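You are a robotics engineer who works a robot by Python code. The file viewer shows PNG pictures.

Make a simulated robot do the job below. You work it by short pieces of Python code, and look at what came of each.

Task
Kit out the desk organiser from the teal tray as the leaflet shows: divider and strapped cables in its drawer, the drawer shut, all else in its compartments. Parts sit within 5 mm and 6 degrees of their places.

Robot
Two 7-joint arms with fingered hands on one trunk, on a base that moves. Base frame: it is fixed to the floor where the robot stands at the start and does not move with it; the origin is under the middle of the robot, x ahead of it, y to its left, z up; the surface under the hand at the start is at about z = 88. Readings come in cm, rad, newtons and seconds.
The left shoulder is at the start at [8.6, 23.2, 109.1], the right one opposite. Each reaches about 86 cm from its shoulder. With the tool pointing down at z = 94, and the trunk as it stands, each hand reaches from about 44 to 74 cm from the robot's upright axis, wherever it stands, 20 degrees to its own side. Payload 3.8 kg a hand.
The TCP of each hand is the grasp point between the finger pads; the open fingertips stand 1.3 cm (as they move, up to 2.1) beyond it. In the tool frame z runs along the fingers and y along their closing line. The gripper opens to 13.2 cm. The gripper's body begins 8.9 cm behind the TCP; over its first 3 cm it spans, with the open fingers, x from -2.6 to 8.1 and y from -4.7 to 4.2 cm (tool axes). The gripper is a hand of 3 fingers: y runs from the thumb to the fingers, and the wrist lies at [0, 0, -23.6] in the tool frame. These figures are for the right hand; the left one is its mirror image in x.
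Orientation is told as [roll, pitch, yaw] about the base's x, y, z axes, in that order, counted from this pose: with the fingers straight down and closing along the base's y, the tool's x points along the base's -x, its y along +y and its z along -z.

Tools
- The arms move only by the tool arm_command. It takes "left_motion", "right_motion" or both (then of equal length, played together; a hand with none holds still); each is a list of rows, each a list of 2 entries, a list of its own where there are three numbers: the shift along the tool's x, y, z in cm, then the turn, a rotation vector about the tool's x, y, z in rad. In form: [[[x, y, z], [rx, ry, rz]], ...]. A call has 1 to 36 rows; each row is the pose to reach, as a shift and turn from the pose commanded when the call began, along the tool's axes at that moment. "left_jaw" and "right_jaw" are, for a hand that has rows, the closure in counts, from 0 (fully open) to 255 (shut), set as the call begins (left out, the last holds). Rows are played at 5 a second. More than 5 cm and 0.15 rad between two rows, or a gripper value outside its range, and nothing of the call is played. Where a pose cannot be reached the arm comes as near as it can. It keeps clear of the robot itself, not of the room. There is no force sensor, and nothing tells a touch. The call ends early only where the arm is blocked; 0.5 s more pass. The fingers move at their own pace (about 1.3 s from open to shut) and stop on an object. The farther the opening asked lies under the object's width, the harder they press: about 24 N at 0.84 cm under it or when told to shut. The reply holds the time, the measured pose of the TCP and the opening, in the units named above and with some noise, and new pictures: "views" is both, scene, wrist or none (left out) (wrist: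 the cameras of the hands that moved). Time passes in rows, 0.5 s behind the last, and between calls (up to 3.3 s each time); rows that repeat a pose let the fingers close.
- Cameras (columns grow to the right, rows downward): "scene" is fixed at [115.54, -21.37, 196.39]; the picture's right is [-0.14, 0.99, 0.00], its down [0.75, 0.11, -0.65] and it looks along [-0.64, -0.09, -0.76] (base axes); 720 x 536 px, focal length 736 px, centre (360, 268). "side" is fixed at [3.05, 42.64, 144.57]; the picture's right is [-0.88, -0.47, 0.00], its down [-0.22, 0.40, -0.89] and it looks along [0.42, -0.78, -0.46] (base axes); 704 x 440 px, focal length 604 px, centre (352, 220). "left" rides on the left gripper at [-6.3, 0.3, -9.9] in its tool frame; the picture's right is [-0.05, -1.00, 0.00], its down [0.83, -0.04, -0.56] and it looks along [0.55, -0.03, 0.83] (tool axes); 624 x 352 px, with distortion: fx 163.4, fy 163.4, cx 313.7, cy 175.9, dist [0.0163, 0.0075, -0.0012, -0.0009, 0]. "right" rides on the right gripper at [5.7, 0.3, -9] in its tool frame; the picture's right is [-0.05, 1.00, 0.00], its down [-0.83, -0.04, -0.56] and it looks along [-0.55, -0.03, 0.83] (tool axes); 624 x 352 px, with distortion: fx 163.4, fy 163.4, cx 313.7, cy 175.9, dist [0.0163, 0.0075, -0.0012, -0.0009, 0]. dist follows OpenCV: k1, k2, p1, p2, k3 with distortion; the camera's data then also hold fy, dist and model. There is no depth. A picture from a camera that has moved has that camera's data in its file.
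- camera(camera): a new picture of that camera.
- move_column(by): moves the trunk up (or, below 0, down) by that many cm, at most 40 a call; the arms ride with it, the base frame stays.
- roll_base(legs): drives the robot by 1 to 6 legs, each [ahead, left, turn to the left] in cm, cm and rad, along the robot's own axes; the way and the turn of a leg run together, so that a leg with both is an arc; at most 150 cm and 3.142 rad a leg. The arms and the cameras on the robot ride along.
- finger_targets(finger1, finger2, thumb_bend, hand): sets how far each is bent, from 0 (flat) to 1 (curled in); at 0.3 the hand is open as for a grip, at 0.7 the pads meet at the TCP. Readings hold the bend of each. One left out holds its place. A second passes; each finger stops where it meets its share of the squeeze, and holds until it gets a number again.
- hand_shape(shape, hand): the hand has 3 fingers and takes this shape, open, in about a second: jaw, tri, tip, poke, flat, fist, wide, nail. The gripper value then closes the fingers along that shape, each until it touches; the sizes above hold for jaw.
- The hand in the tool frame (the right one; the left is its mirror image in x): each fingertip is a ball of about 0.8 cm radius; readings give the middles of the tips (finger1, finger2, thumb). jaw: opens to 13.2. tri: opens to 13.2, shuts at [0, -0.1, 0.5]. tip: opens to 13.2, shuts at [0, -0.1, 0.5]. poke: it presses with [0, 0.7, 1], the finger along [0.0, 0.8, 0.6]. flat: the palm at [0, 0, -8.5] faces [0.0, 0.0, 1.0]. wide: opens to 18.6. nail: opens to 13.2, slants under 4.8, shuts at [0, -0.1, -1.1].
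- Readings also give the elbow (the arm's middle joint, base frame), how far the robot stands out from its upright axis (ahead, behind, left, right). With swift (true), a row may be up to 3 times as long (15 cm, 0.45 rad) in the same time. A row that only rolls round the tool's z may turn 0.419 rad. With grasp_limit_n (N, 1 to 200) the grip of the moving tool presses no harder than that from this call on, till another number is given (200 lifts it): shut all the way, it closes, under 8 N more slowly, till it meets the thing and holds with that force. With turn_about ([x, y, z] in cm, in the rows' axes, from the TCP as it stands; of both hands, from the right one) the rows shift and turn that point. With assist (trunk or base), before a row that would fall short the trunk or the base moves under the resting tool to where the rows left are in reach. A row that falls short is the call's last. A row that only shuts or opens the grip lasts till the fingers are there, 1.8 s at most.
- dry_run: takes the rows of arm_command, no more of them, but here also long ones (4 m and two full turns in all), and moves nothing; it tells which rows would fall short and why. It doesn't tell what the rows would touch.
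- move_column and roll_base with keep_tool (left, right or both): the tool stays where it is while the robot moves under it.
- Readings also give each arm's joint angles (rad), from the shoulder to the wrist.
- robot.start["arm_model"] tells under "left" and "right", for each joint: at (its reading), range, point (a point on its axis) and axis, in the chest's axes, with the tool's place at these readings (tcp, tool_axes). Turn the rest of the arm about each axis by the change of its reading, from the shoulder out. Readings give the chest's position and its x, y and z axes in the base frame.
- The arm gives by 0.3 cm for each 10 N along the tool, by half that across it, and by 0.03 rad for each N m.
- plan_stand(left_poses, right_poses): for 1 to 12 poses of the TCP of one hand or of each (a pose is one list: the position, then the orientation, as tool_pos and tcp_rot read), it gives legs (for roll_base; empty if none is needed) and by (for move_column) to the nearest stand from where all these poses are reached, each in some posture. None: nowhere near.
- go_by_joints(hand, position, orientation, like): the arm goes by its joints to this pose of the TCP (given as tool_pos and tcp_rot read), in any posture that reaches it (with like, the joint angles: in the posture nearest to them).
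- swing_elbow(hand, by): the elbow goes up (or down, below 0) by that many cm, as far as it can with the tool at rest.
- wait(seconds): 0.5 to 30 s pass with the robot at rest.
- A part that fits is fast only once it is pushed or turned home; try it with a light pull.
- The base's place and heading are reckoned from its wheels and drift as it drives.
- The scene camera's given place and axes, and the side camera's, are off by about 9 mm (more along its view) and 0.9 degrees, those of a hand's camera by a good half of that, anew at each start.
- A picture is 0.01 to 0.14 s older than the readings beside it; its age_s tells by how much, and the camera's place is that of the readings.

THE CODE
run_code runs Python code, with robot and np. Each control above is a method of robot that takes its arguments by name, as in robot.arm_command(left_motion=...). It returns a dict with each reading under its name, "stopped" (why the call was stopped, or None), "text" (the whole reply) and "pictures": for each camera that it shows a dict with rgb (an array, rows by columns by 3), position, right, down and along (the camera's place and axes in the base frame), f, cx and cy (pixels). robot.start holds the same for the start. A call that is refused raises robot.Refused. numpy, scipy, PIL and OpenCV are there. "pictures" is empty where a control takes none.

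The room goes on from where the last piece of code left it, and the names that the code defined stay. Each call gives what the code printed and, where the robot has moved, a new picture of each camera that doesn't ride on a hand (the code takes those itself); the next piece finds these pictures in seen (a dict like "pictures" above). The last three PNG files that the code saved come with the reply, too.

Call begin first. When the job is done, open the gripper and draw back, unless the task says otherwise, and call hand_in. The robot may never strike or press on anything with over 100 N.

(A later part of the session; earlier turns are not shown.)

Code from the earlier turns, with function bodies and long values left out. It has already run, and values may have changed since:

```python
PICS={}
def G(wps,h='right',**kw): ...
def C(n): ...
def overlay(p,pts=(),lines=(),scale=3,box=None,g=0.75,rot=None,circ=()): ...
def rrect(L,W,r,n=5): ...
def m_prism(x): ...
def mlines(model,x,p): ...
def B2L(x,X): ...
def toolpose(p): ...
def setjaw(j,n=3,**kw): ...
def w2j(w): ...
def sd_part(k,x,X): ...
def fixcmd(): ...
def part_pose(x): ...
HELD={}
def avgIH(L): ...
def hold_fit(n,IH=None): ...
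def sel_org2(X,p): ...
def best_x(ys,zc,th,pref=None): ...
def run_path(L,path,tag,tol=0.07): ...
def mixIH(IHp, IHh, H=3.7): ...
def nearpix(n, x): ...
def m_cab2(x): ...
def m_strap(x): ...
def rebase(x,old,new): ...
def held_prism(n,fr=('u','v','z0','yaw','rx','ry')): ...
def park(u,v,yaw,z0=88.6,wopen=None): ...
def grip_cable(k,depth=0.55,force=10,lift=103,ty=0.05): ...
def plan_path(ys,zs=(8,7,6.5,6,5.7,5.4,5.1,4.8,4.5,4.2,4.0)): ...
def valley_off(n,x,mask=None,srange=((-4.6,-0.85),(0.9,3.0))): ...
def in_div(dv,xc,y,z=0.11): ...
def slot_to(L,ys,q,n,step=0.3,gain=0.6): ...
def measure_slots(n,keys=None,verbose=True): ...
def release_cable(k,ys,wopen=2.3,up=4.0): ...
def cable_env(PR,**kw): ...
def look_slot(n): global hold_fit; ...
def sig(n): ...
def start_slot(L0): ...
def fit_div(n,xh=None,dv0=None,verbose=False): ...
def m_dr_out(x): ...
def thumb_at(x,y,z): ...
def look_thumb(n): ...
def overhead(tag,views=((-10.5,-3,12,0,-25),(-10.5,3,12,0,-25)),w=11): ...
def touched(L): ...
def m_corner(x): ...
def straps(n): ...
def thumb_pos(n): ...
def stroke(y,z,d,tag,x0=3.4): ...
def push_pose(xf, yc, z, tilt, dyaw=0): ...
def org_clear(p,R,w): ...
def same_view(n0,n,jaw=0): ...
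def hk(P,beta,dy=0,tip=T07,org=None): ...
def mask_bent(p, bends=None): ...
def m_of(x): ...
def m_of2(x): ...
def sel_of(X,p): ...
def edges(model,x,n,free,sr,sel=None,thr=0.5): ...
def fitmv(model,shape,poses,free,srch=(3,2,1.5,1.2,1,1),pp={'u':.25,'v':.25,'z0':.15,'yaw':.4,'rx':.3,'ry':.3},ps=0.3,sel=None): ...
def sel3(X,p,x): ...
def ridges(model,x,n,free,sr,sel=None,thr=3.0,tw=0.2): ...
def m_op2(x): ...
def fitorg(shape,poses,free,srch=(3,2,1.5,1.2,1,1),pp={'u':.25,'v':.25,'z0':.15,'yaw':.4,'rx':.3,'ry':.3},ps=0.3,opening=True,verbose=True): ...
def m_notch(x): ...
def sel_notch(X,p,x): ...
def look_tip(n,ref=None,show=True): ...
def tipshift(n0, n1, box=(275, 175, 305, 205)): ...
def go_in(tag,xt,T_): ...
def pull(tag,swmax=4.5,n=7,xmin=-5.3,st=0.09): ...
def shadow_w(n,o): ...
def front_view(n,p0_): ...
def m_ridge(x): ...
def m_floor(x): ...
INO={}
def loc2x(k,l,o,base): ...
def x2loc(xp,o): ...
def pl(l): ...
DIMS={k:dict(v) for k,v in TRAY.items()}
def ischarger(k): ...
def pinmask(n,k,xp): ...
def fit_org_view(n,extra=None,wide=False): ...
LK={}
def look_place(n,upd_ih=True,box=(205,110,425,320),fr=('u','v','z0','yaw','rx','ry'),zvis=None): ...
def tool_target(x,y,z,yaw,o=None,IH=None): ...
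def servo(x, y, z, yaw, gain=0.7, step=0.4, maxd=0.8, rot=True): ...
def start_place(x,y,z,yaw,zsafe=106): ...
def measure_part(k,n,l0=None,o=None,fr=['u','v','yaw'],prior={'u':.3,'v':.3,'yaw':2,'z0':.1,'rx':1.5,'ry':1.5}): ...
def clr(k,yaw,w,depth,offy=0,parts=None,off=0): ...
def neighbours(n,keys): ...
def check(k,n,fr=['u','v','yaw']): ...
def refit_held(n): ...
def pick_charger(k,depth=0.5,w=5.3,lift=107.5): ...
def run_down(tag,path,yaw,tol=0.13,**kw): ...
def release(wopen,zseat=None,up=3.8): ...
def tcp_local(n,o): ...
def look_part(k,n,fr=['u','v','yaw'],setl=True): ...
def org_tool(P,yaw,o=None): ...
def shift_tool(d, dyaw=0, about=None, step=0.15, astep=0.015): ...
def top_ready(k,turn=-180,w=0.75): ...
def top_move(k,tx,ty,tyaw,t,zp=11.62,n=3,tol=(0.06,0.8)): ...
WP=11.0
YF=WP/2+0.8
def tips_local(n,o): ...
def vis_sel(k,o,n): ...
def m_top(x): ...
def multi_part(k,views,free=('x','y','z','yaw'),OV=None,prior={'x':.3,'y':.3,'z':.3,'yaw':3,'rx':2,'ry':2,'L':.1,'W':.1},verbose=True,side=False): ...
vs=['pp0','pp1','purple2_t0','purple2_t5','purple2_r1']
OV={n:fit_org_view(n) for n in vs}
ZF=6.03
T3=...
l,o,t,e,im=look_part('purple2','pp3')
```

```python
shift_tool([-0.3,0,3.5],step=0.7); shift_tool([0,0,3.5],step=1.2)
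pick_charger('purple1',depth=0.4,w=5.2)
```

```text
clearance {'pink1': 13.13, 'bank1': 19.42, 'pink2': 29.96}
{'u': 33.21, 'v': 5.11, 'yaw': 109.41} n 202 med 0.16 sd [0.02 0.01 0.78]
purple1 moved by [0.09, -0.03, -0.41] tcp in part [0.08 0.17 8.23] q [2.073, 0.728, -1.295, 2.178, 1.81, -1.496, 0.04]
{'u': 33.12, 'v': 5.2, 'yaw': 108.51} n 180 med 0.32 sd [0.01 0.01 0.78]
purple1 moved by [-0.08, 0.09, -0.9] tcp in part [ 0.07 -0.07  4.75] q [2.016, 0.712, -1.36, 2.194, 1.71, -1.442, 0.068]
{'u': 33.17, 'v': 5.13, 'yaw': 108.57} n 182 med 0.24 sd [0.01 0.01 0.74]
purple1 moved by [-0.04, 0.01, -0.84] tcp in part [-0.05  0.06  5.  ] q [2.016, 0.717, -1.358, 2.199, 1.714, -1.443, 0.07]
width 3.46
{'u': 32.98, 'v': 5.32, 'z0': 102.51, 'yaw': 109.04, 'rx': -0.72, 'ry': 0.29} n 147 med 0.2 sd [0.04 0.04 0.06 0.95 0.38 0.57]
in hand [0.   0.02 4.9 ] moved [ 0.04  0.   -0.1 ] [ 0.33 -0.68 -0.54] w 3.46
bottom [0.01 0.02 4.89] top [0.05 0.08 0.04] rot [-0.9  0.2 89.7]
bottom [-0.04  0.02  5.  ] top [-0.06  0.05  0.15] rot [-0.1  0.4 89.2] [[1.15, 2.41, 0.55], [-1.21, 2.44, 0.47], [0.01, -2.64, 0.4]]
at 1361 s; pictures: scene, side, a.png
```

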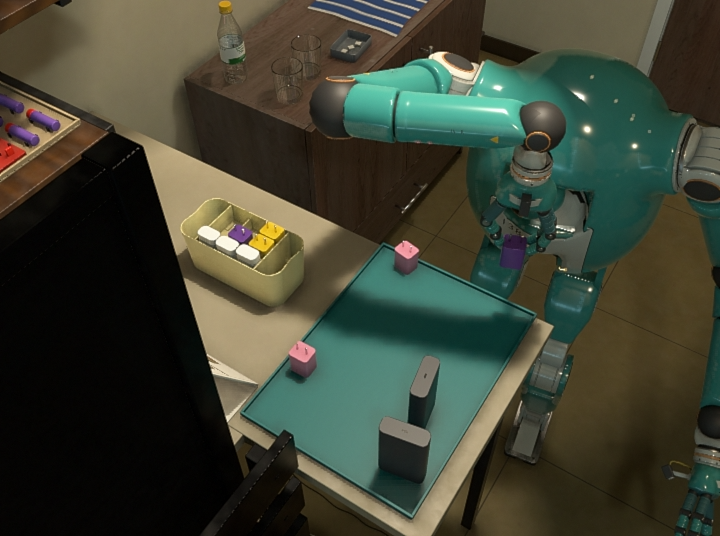

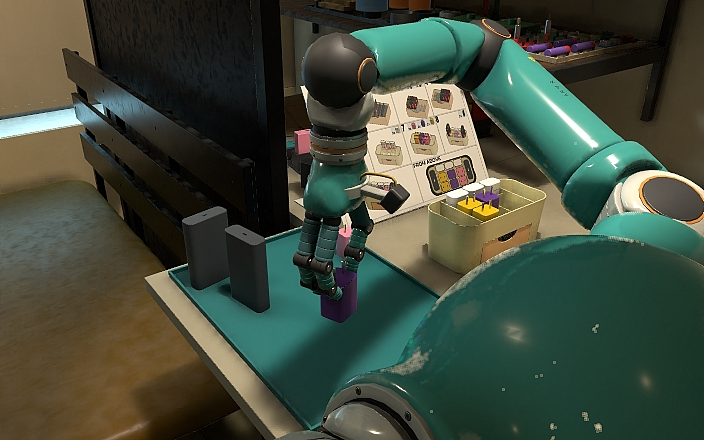

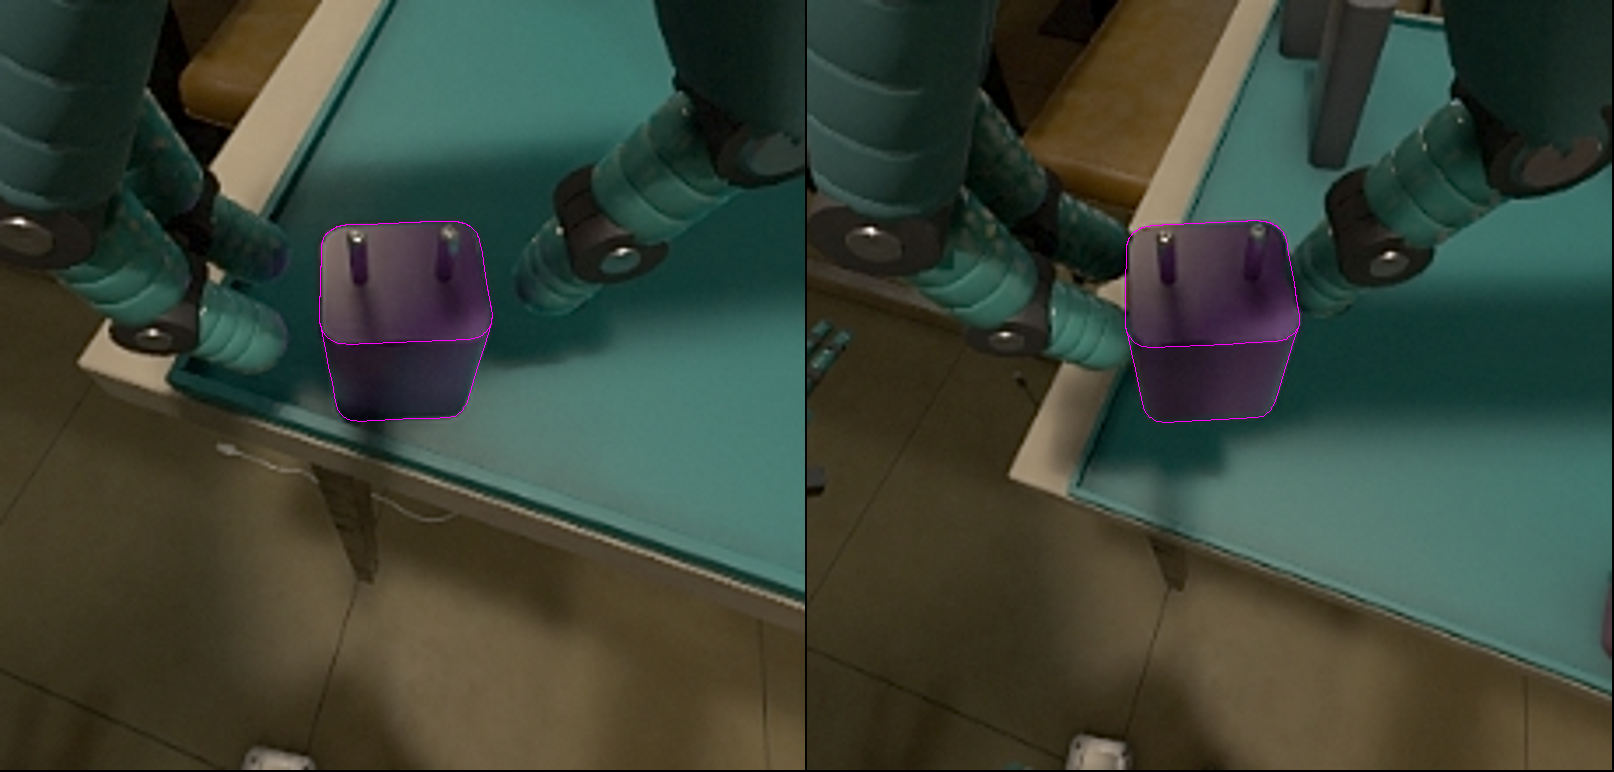

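```python
start_place(-3.35,-0.05,13.2,90,zsafe=107.5)
im=look_place('pc'); HELD['IH']=avgIH([HELD['IH'],LK['IH']])
ok=run_down('pc_',[(-3.35,-0.03,11.4),(-3.33,-0.02,10.4),(-3.33,0,9.2),(-3.33,0,8.3)],90,gain=0.7)
```

```text
pc x=-3.41 y=0.02 z=13.05 yaw=90.42 tx=-3.35 ty=0.06 | slip bottom [-0.02 -0.02  0.02] top [-0.05 -0.    0.02] w 3.46 | org [0.05, 0.02, 0.1, 0.06] err [ 0.    0.12 -0.14]
pc_0 x=-3.36 y=-0.10 z=11.41 yaw=90.03 tx=-3.36 ty=-0.08 | slip bottom [-0.01 -0.01  0.01] top [-0.02 -0.    0.01] w 3.46 | org [-0.06, -0.02, 0.05, 0.02] err [-0.11  0.09  0.03]
     by grip: x=-3.37 y=-0.08 z=11.42 yaw=89.89 tx=-3.38 ty=-0.07
pc_1 x=-3.35 y=0.11 z=10.32 yaw=90.07 tx=-3.32 ty=0.08 | slip bottom [-0.01 -0.01  0.02] top [-0.03 -0.01  0.02] w 3.46 | org [0.11, -0.01, 0.05, 0.07] err [-0.05  0.12  0.  ]
     by grip: x=-3.37 y=0.11 z=10.34 yaw=89.90 tx=-3.35 ty=0.09
pc_2 x=-3.48 y=-0.03 z=9.28 yaw=90.12 tx=-3.35 ty=-0.03 | slip bottom [ 0.13  0.02 -0.01] top [ 0.    0.01 -0.01] w 3.46 | org [0.08, -0.08, 0.03, -0.02] err [-0.1   0.19 -0.05]
     by grip: x=-3.34 y=-0.05 z=9.27 yaw=89.92 tx=-3.34 ty=-0.04
pc_3 x=-3.39 y=-0.02 z=8.40 yaw=90.17 tx=-3.39 ty=-0.00 | slip bottom [-0.03  0.    0.  ] top [-0.03  0.    0.  ] w 3.46 | org [0.04, 0.09, -0.07, 0.01] err [-0.03  0.09 -0.09]
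     by grip: x=-3.42 y=-0.02 z=8.40 yaw=89.93 tx=-3.42 ty=-0.01
at 1373 s; pictures: scene, side, a.png
```

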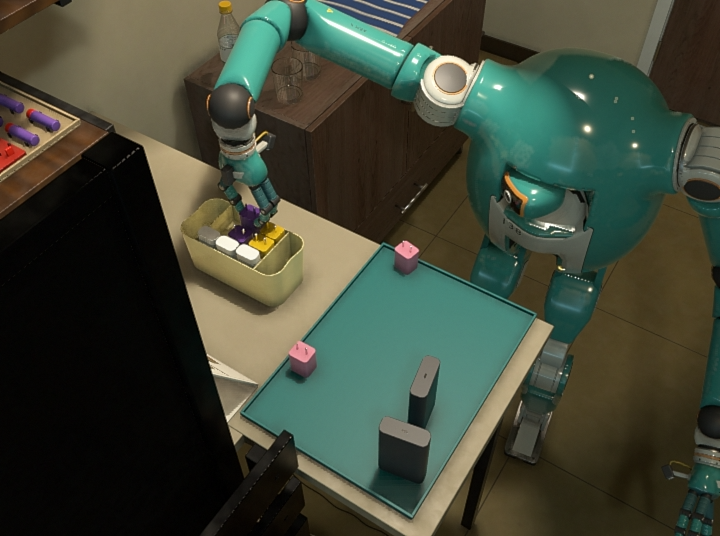

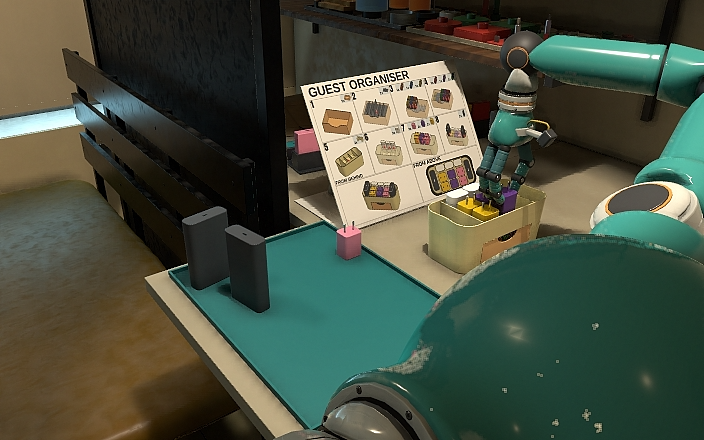

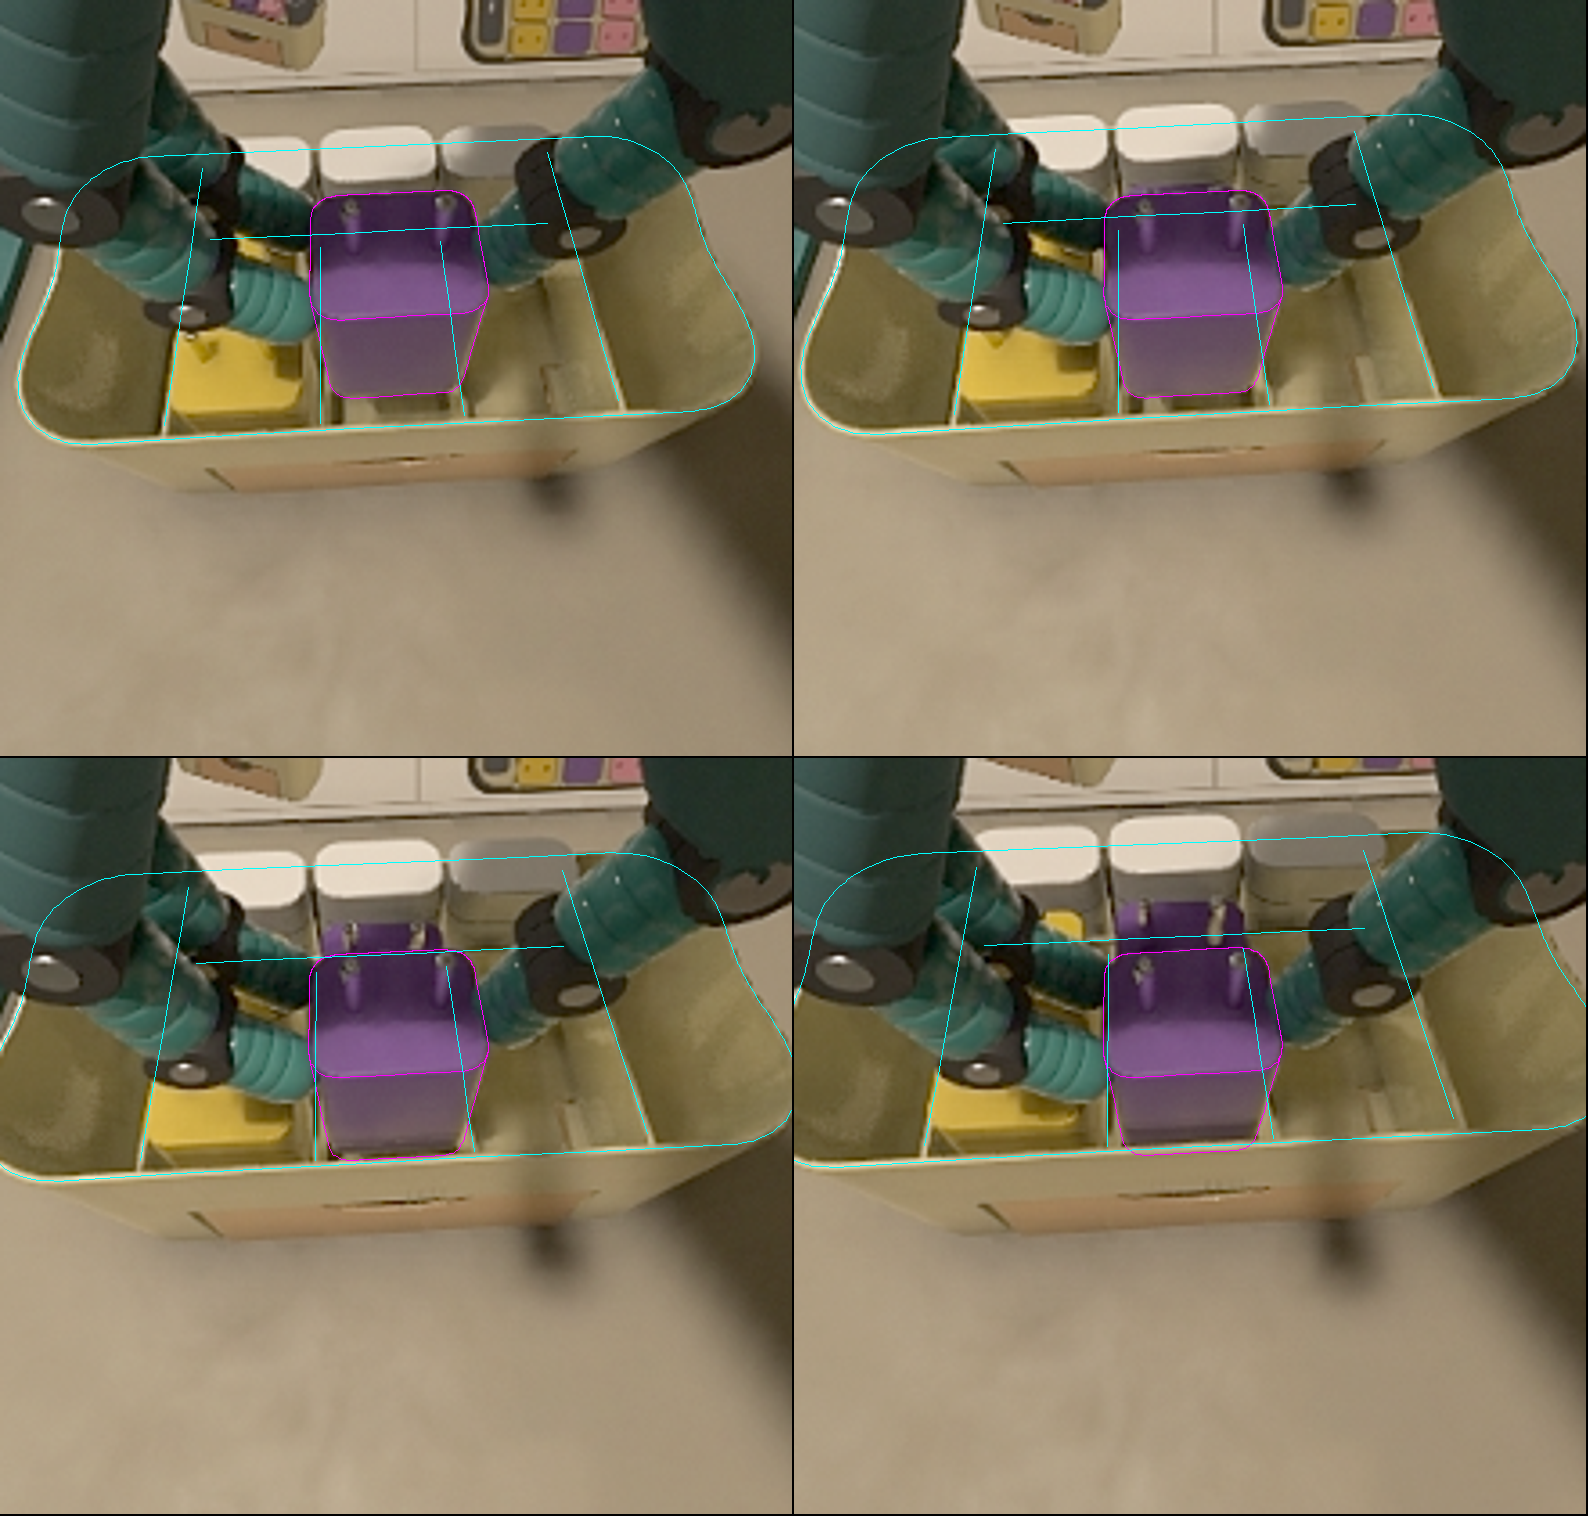

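```python
ok=run_down('pd_',[(-3.31,0.0,7.85),(-3.31,0.0,7.5)],90,step=0.2,gain=0.5,rot=False)
assert ok and 7.38<LK['l0']['z']<7.7
r=setjaw(255,4,grasp_limit_n=3); im=look_place('pd_e'); print(pl(LK['l0']))
release(4.2)
for k in ('yellow1','purple2'): print(k,pl(measure_part(k,'purple1_r1')[0]))
```

```text
pd_0 x=-3.20 y=0.08 z=7.66 yaw=90.41 tx=-3.25 ty=0.09 | slip bottom [-0.08  0.03 -0.  ] top [-0.02  0.03 -0.  ] w 3.43 | org [0.02, -0.0, -0.02, 0.1] err [-0.17  0.11 -0.11]
     by grip: x=-3.27 y=0.05 z=7.66 yaw=89.93 tx=-3.28 ty=0.06
pd_1 x=-3.28 y=-0.08 z=7.70 yaw=90.35 tx=-3.33 ty=-0.08 | slip bottom [-0.07  0.03 -0.01] top [-0.02  0.02 -0.01] w 3.4 | org [0.01, 0.02, -0.11, 0.01] err [ 0.11  0.17 -0.02]
     by grip: x=-3.35 y=-0.11 z=7.69 yaw=89.91 tx=-3.35 ty=-0.10
pd_e x=-3.32 y=-0.09 z=7.69 yaw=90.35 tx=-3.33 ty=-0.08 | slip bottom [-0.03  0.03  0.01] top [-0.02  0.03  0.01] w 3.5 | org [0.01, 0.02, -0.11, 0.0] err [ 0.11  0.17 -0.01]
x=-3.35 y=-0.12 z=7.70 yaw=89.92 tx=-3.35 ty=-0.10
after release x=-3.41 y=-0.24 z=6.06 yaw=89.64 tx=-3.41 ty=-0.24 w 4.11
from above x=-3.42 y=-0.14 z=6.03 yaw=89.65 tx=-3.42 ty=-0.14
yellow1 x=-3.36 y=4.49 z=6.03 yaw=89.20 tx=-3.36 ty=4.49
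purple2 x=0.36 y=0.05 z=6.03 yaw=86.87 tx=0.36 ty=0.05
at 1383 s; pictures: scene, side, a.png, b.png
```

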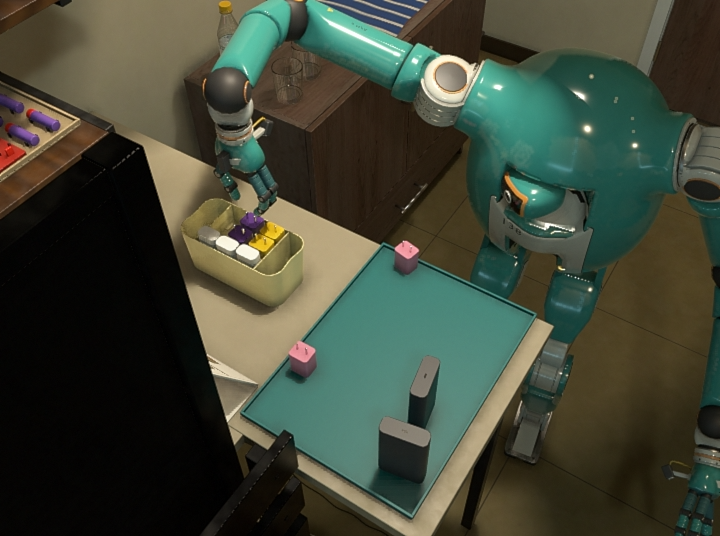

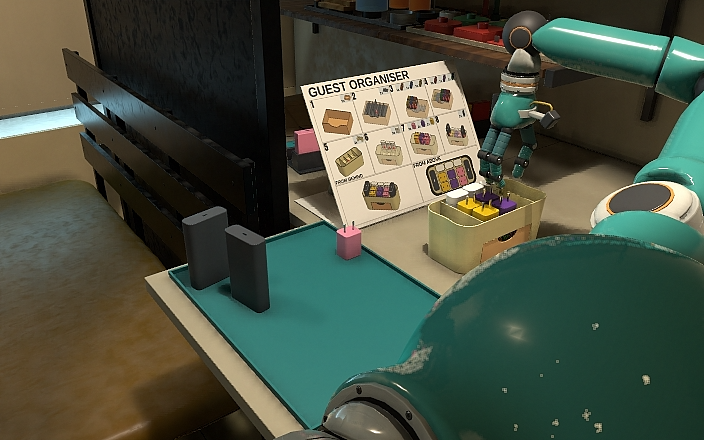

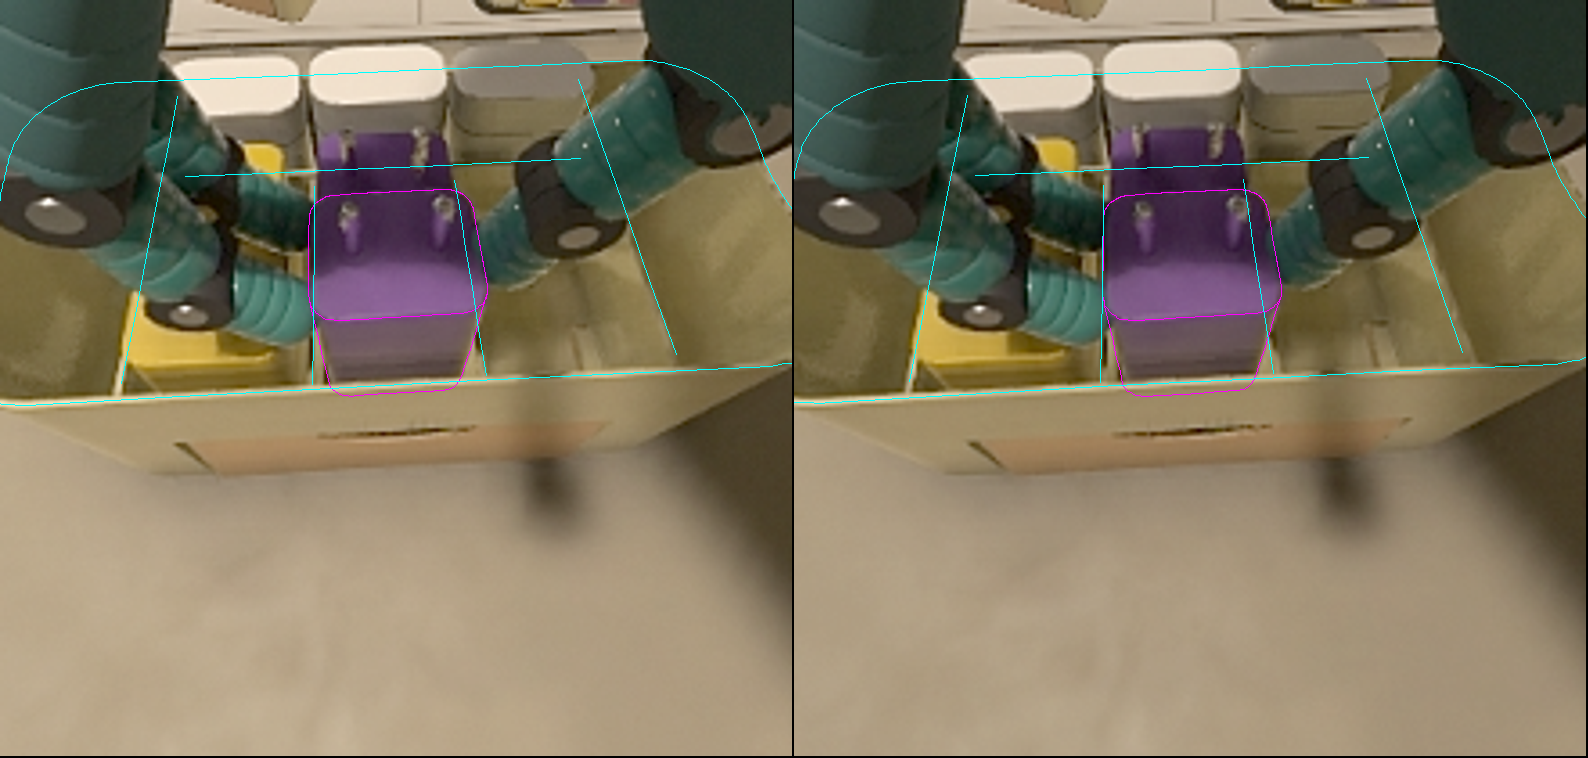

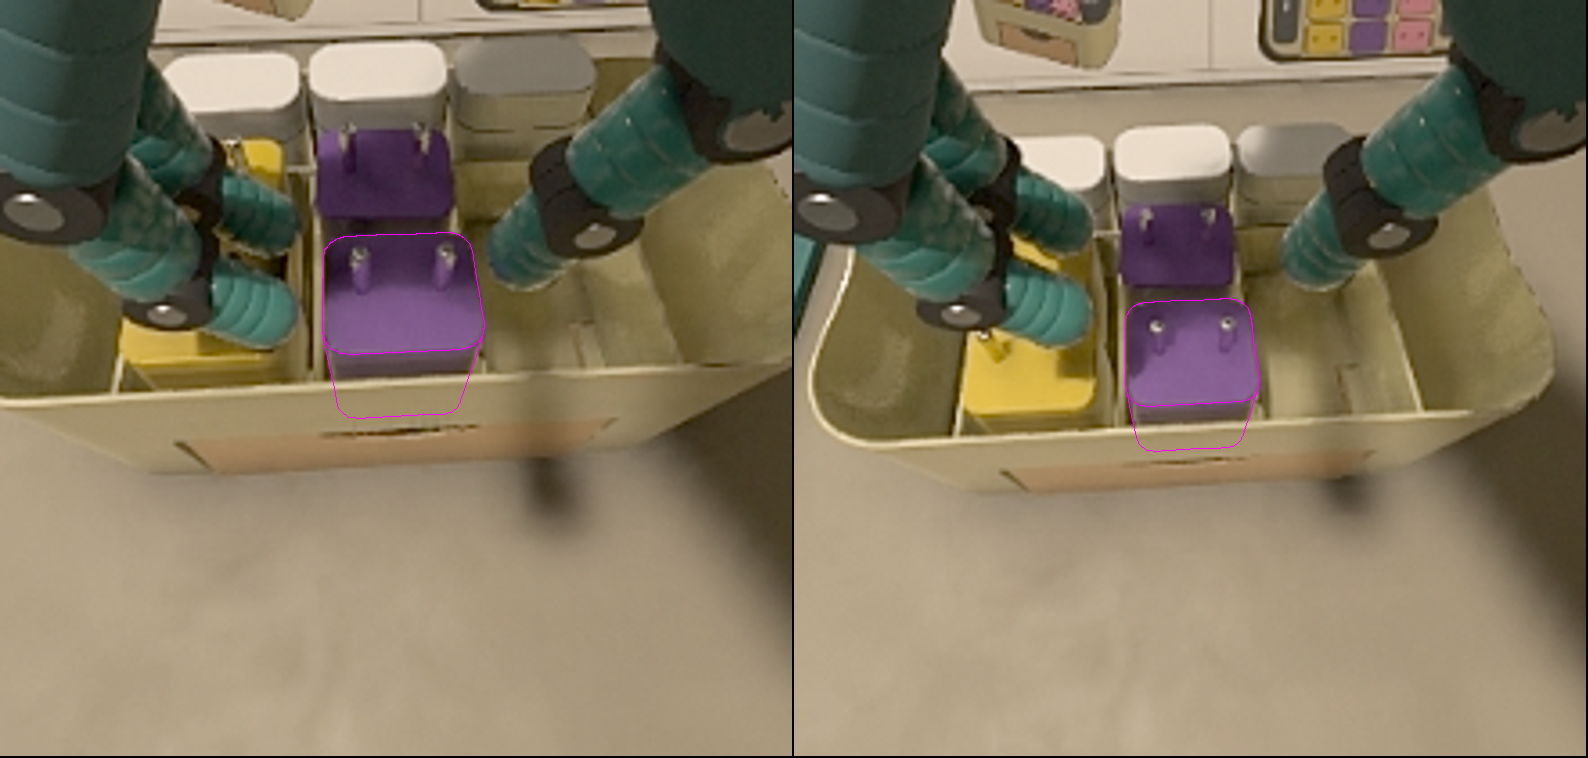

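```python
pick_charger('pink2',depth=0.42,w=5.2)
```

```text
clearance {'bank1': 14.04, 'bank2': 14.85, 'pink1': 21.06}
{'u': 61.3, 'v': -19.03, 'yaw': 89.6} n 190 med 0.16 sd [0.02 0.01 0.84]
pink2 moved by [-0.19, -0.07, 0.3] tcp in part [0.15 0.19 7.96] q [1.737, 1.101, -1.148, 1.386, 1.632, -1.679, -0.815]
{'u': 61.54, 'v': -19.05, 'yaw': 89.85} n 195 med 0.16 sd [0.01 0.01 0.7 ]
pink2 moved by [0.25, -0.02, 0.24] tcp in part [-0.01  0.08  5.01] q [1.682, 1.1, -1.154, 1.405, 1.604, -1.623, -0.813]
width 3.34
{'u': 61.69, 'v': -18.89, 'z0': 102.38, 'yaw': 89.03, 'rx': -0.59, 'ry': -0.05} n 136 med 0.2 sd [0.04 0.04 0.07 1.07 0.38 0.64]
in hand [-0.11  0.07  4.96] moved [-0.05  0.08 -0.05] [ 0.01 -0.51  0.83] w 3.34
bottom [-0.11  0.07  4.95] top [-0.08  0.09  0.1 ] rot [-0.5 -0.2 89.6]
bottom [-0.07 -0.01  5.01] top [-0.08  0.01  0.16] rot [-0.   0.2 90.3] [[1.16, 2.38, 0.63], [-1.18, 2.51, 0.54], [-0.01, -2.65, 0.44]]
at 1396 s; pictures: scene, side, a.png
```

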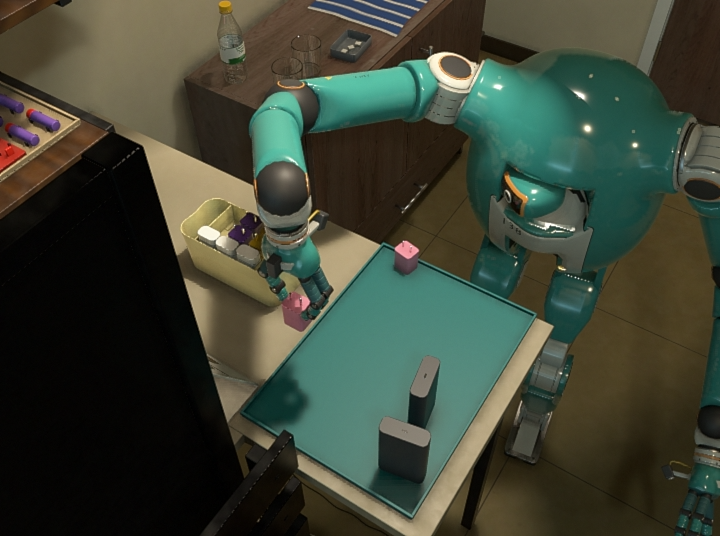

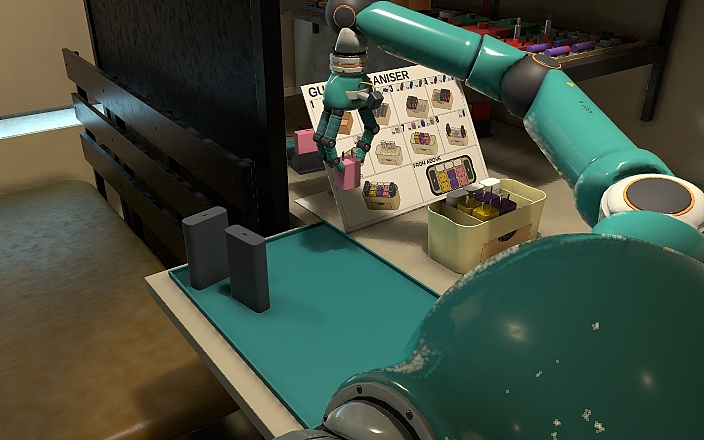

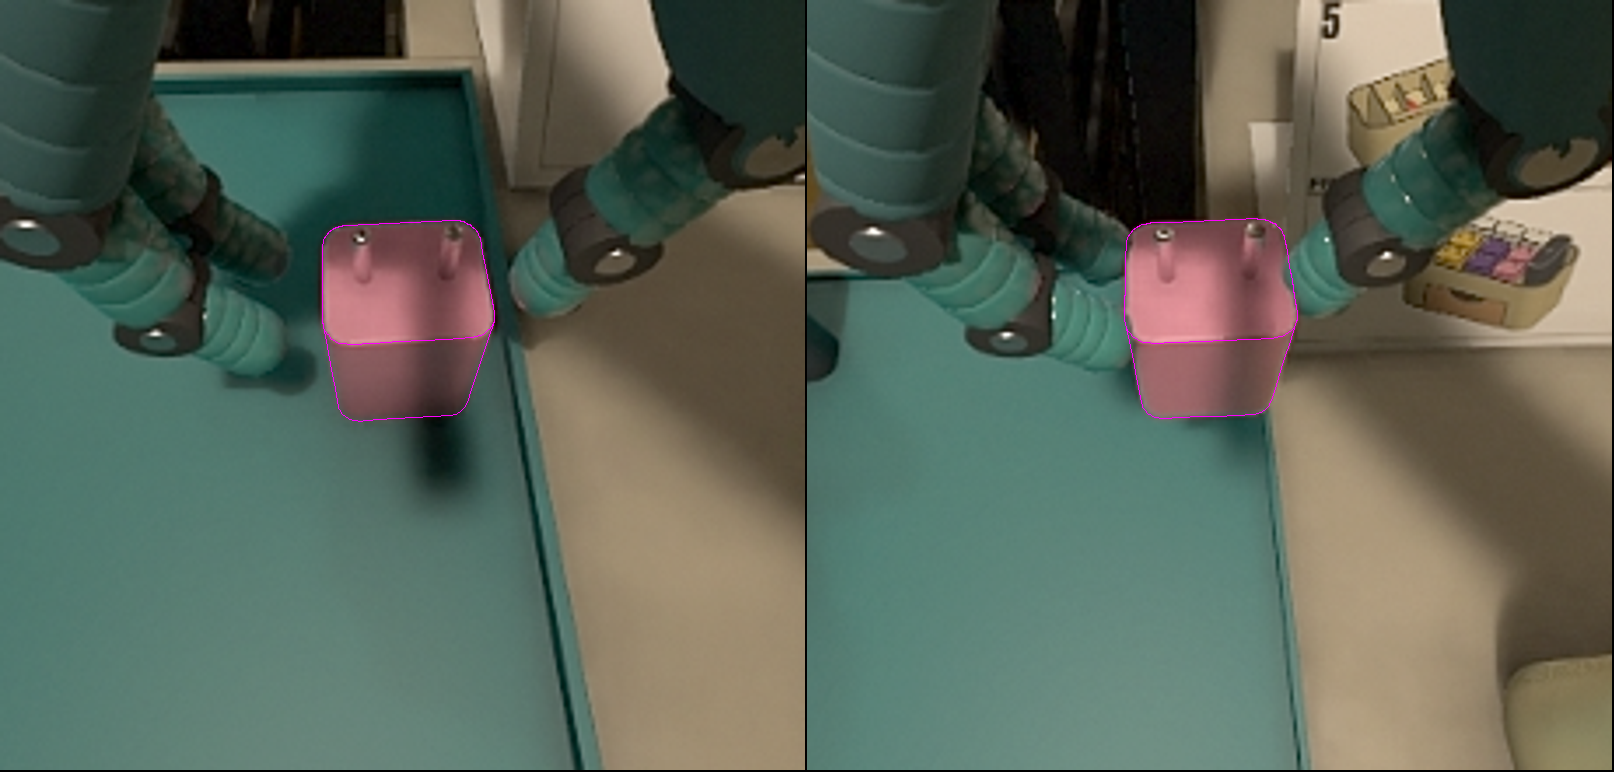

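```python
start_place(-0.05,-4.35,13.2,89.3,zsafe=107.5)
im=look_place('ka'); HELD['IH']=avgIH([HELD['IH'],LK['IH']])
ok=run_down('ka_',[(0.0,-4.35,11.0),(0.1,-4.4,9.5),(0.2,-4.45,8.75),(0.27,-4.45,8.2)],89.3,gain=0.7)
```

```text
ka x=-0.10 y=-4.31 z=13.09 yaw=89.45 tx=-0.05 ty=-4.22 | slip bottom [ 0.01 -0.05  0.01] top [-0.01  0.01  0.01] w 3.32 | org [-0.04, 0.07, 0.09, 0.08] err [ 0.03  0.15 -0.1 ]
ka_0 x=-0.15 y=-4.34 z=10.99 yaw=89.42 tx=-0.14 ty=-4.31 | slip bottom [-0.01 -0.02  0.01] top [-0.01  0.    0.01] w 3.32 | org [0.06, -0.01, 0.05, -0.01] err [-0.1   0.18  0.04]
     by grip: x=-0.16 y=-4.32 z=11.00 yaw=89.55 tx=-0.15 ty=-4.31
ka_1 x=0.12 y=-4.37 z=9.44 yaw=88.97 tx=0.12 ty=-4.37 | slip bottom [ 0.01 -0.01  0.01] top [-0.01  0.    0.01] w 3.32 | org [0.1, -0.1, -0.03, -0.08] err [ 0.05  0.07 -0.13]
     by grip: x=0.13 y=-4.36 z=9.45 yaw=89.04 tx=0.12 ty=-4.38
ka_2 x=0.11 y=-4.48 z=8.83 yaw=89.28 tx=0.14 ty=-4.46 | slip bottom [ 0.01 -0.01  0.01] top [-0.01  0.    0.01] w 3.32 | org [-0.01, -0.12, -0.02, -0.01] err [-0.14  0.15  0.08]
     by grip: x=0.12 y=-4.47 z=8.83 yaw=89.34 tx=0.13 ty=-4.46
ka_3 x=0.30 y=-4.40 z=8.18 yaw=89.29 tx=0.33 ty=-4.38 | slip bottom [ 0.01 -0.02  0.01] top [-0.01  0.01  0.01] w 3.32 | org [0.01, 0.06, 0.04, 0.1] err [ 0.05  0.23 -0.13]
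     by grip: x=0.31 y=-4.39 z=8.18 yaw=89.34 tx=0.32 ty=-4.39
at 1406 s; pictures: scene, side, a.png
```

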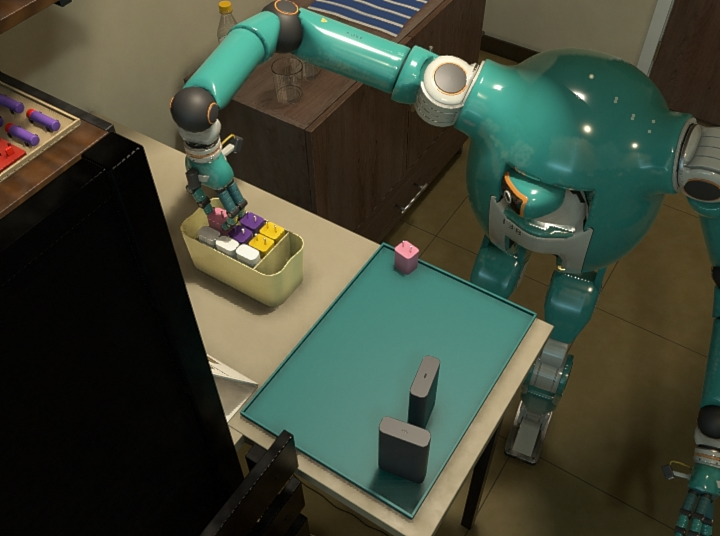

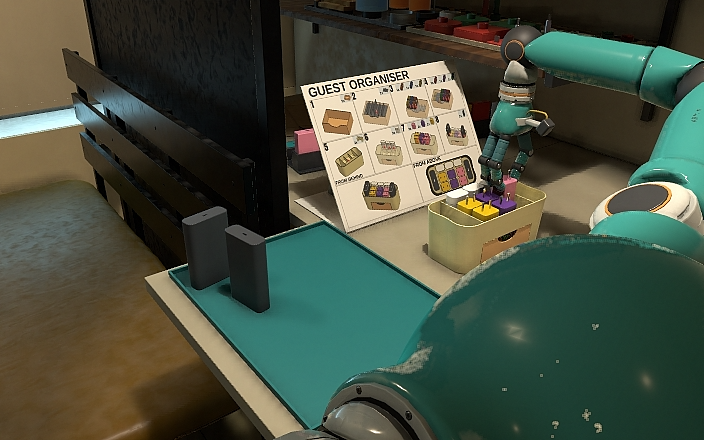

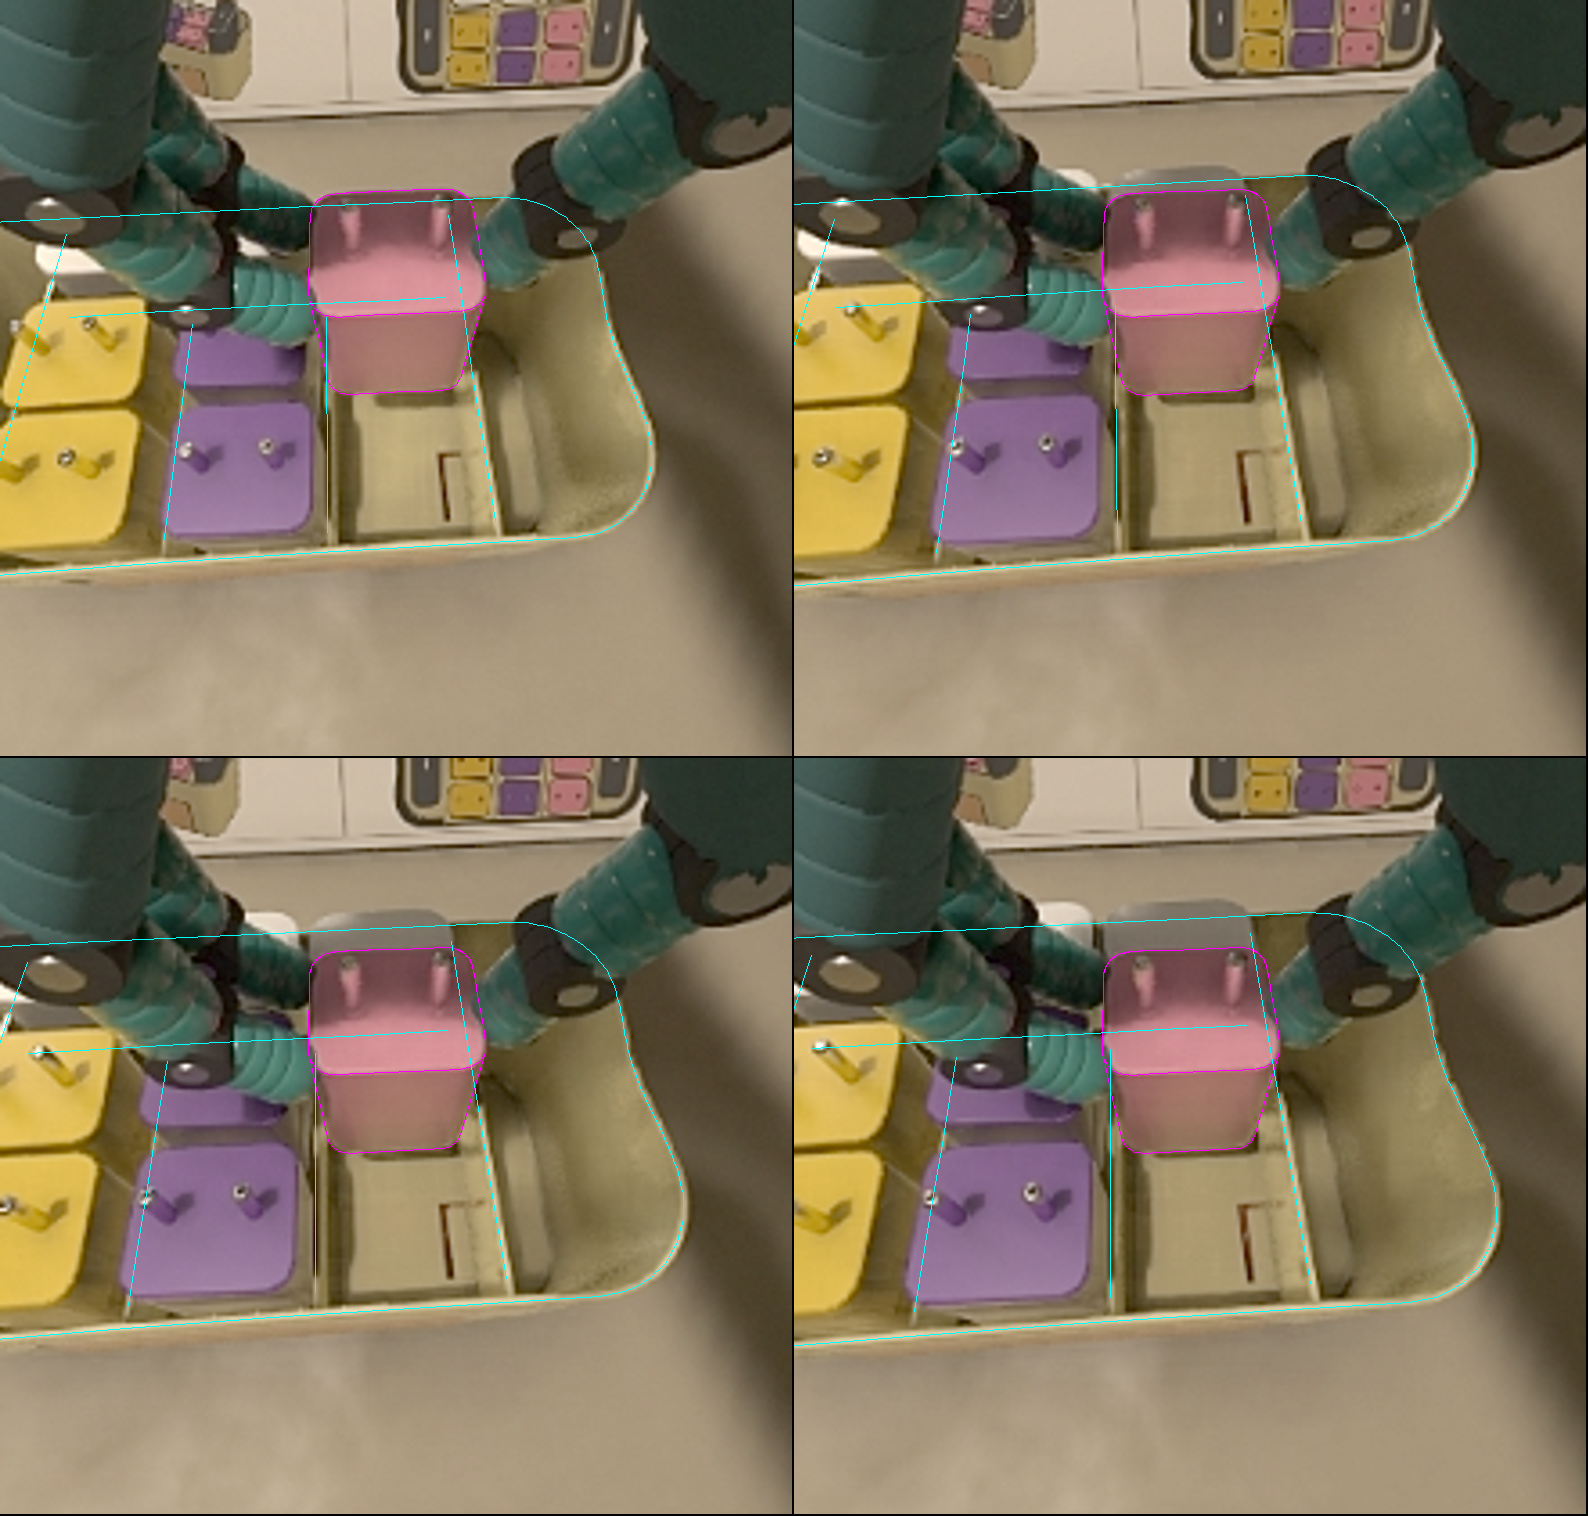

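```python
ok=run_down('kb_',[(0.28,-4.44,7.55)],89.3,step=0.2,gain=0.4,rot=False)
assert ok and 7.4<LK['l0']['z']<7.75
r=setjaw(255,4,grasp_limit_n=3); im=look_place('kb_e'); print(pl(LK['l0']))
release(4.2)
for k in ('purple1','purple2'): print(k,pl(measure_part(k,'pink2_r1')[0]))
```

```text
kb_0 x=0.13 y=-4.32 z=7.57 yaw=89.39 tx=0.29 ty=-4.35 | slip bottom [ 0.17  0.07 -0.04] top [ 0.03  0.04 -0.04] w 3.32 | org [-0.01, 0.02, 0.01, 0.02] err [-0.01  0.1  -0.07]
     by grip: x=0.30 y=-4.39 z=7.53 yaw=89.34 tx=0.32 ty=-4.39
kb_e x=0.17 y=-4.31 z=7.56 yaw=89.11 tx=0.28 ty=-4.36 | slip bottom [ 0.14  0.08 -0.03] top [ 0.05  0.03 -0.03] w 3.29 | org [-0.02, 0.01, 0.02, 0.04] err [-0.01  0.1  -0.06]
x=0.31 y=-4.39 z=7.53 yaw=89.32 tx=0.33 ty=-4.39
after release x=-0.04 y=-4.52 z=6.07 yaw=85.01 tx=-0.04 ty=-4.52 w 4.34
from above x=-0.02 y=-4.55 z=6.03 yaw=86.74 tx=-0.02 ty=-4.55
purple1 x=-3.43 y=-0.16 z=6.03 yaw=89.35 tx=-3.43 ty=-0.16
purple2 x=0.36 y=0.02 z=6.03 yaw=87.06 tx=0.36 ty=0.02
at 1415 s; pictures: scene, side, a.png, b.png
```

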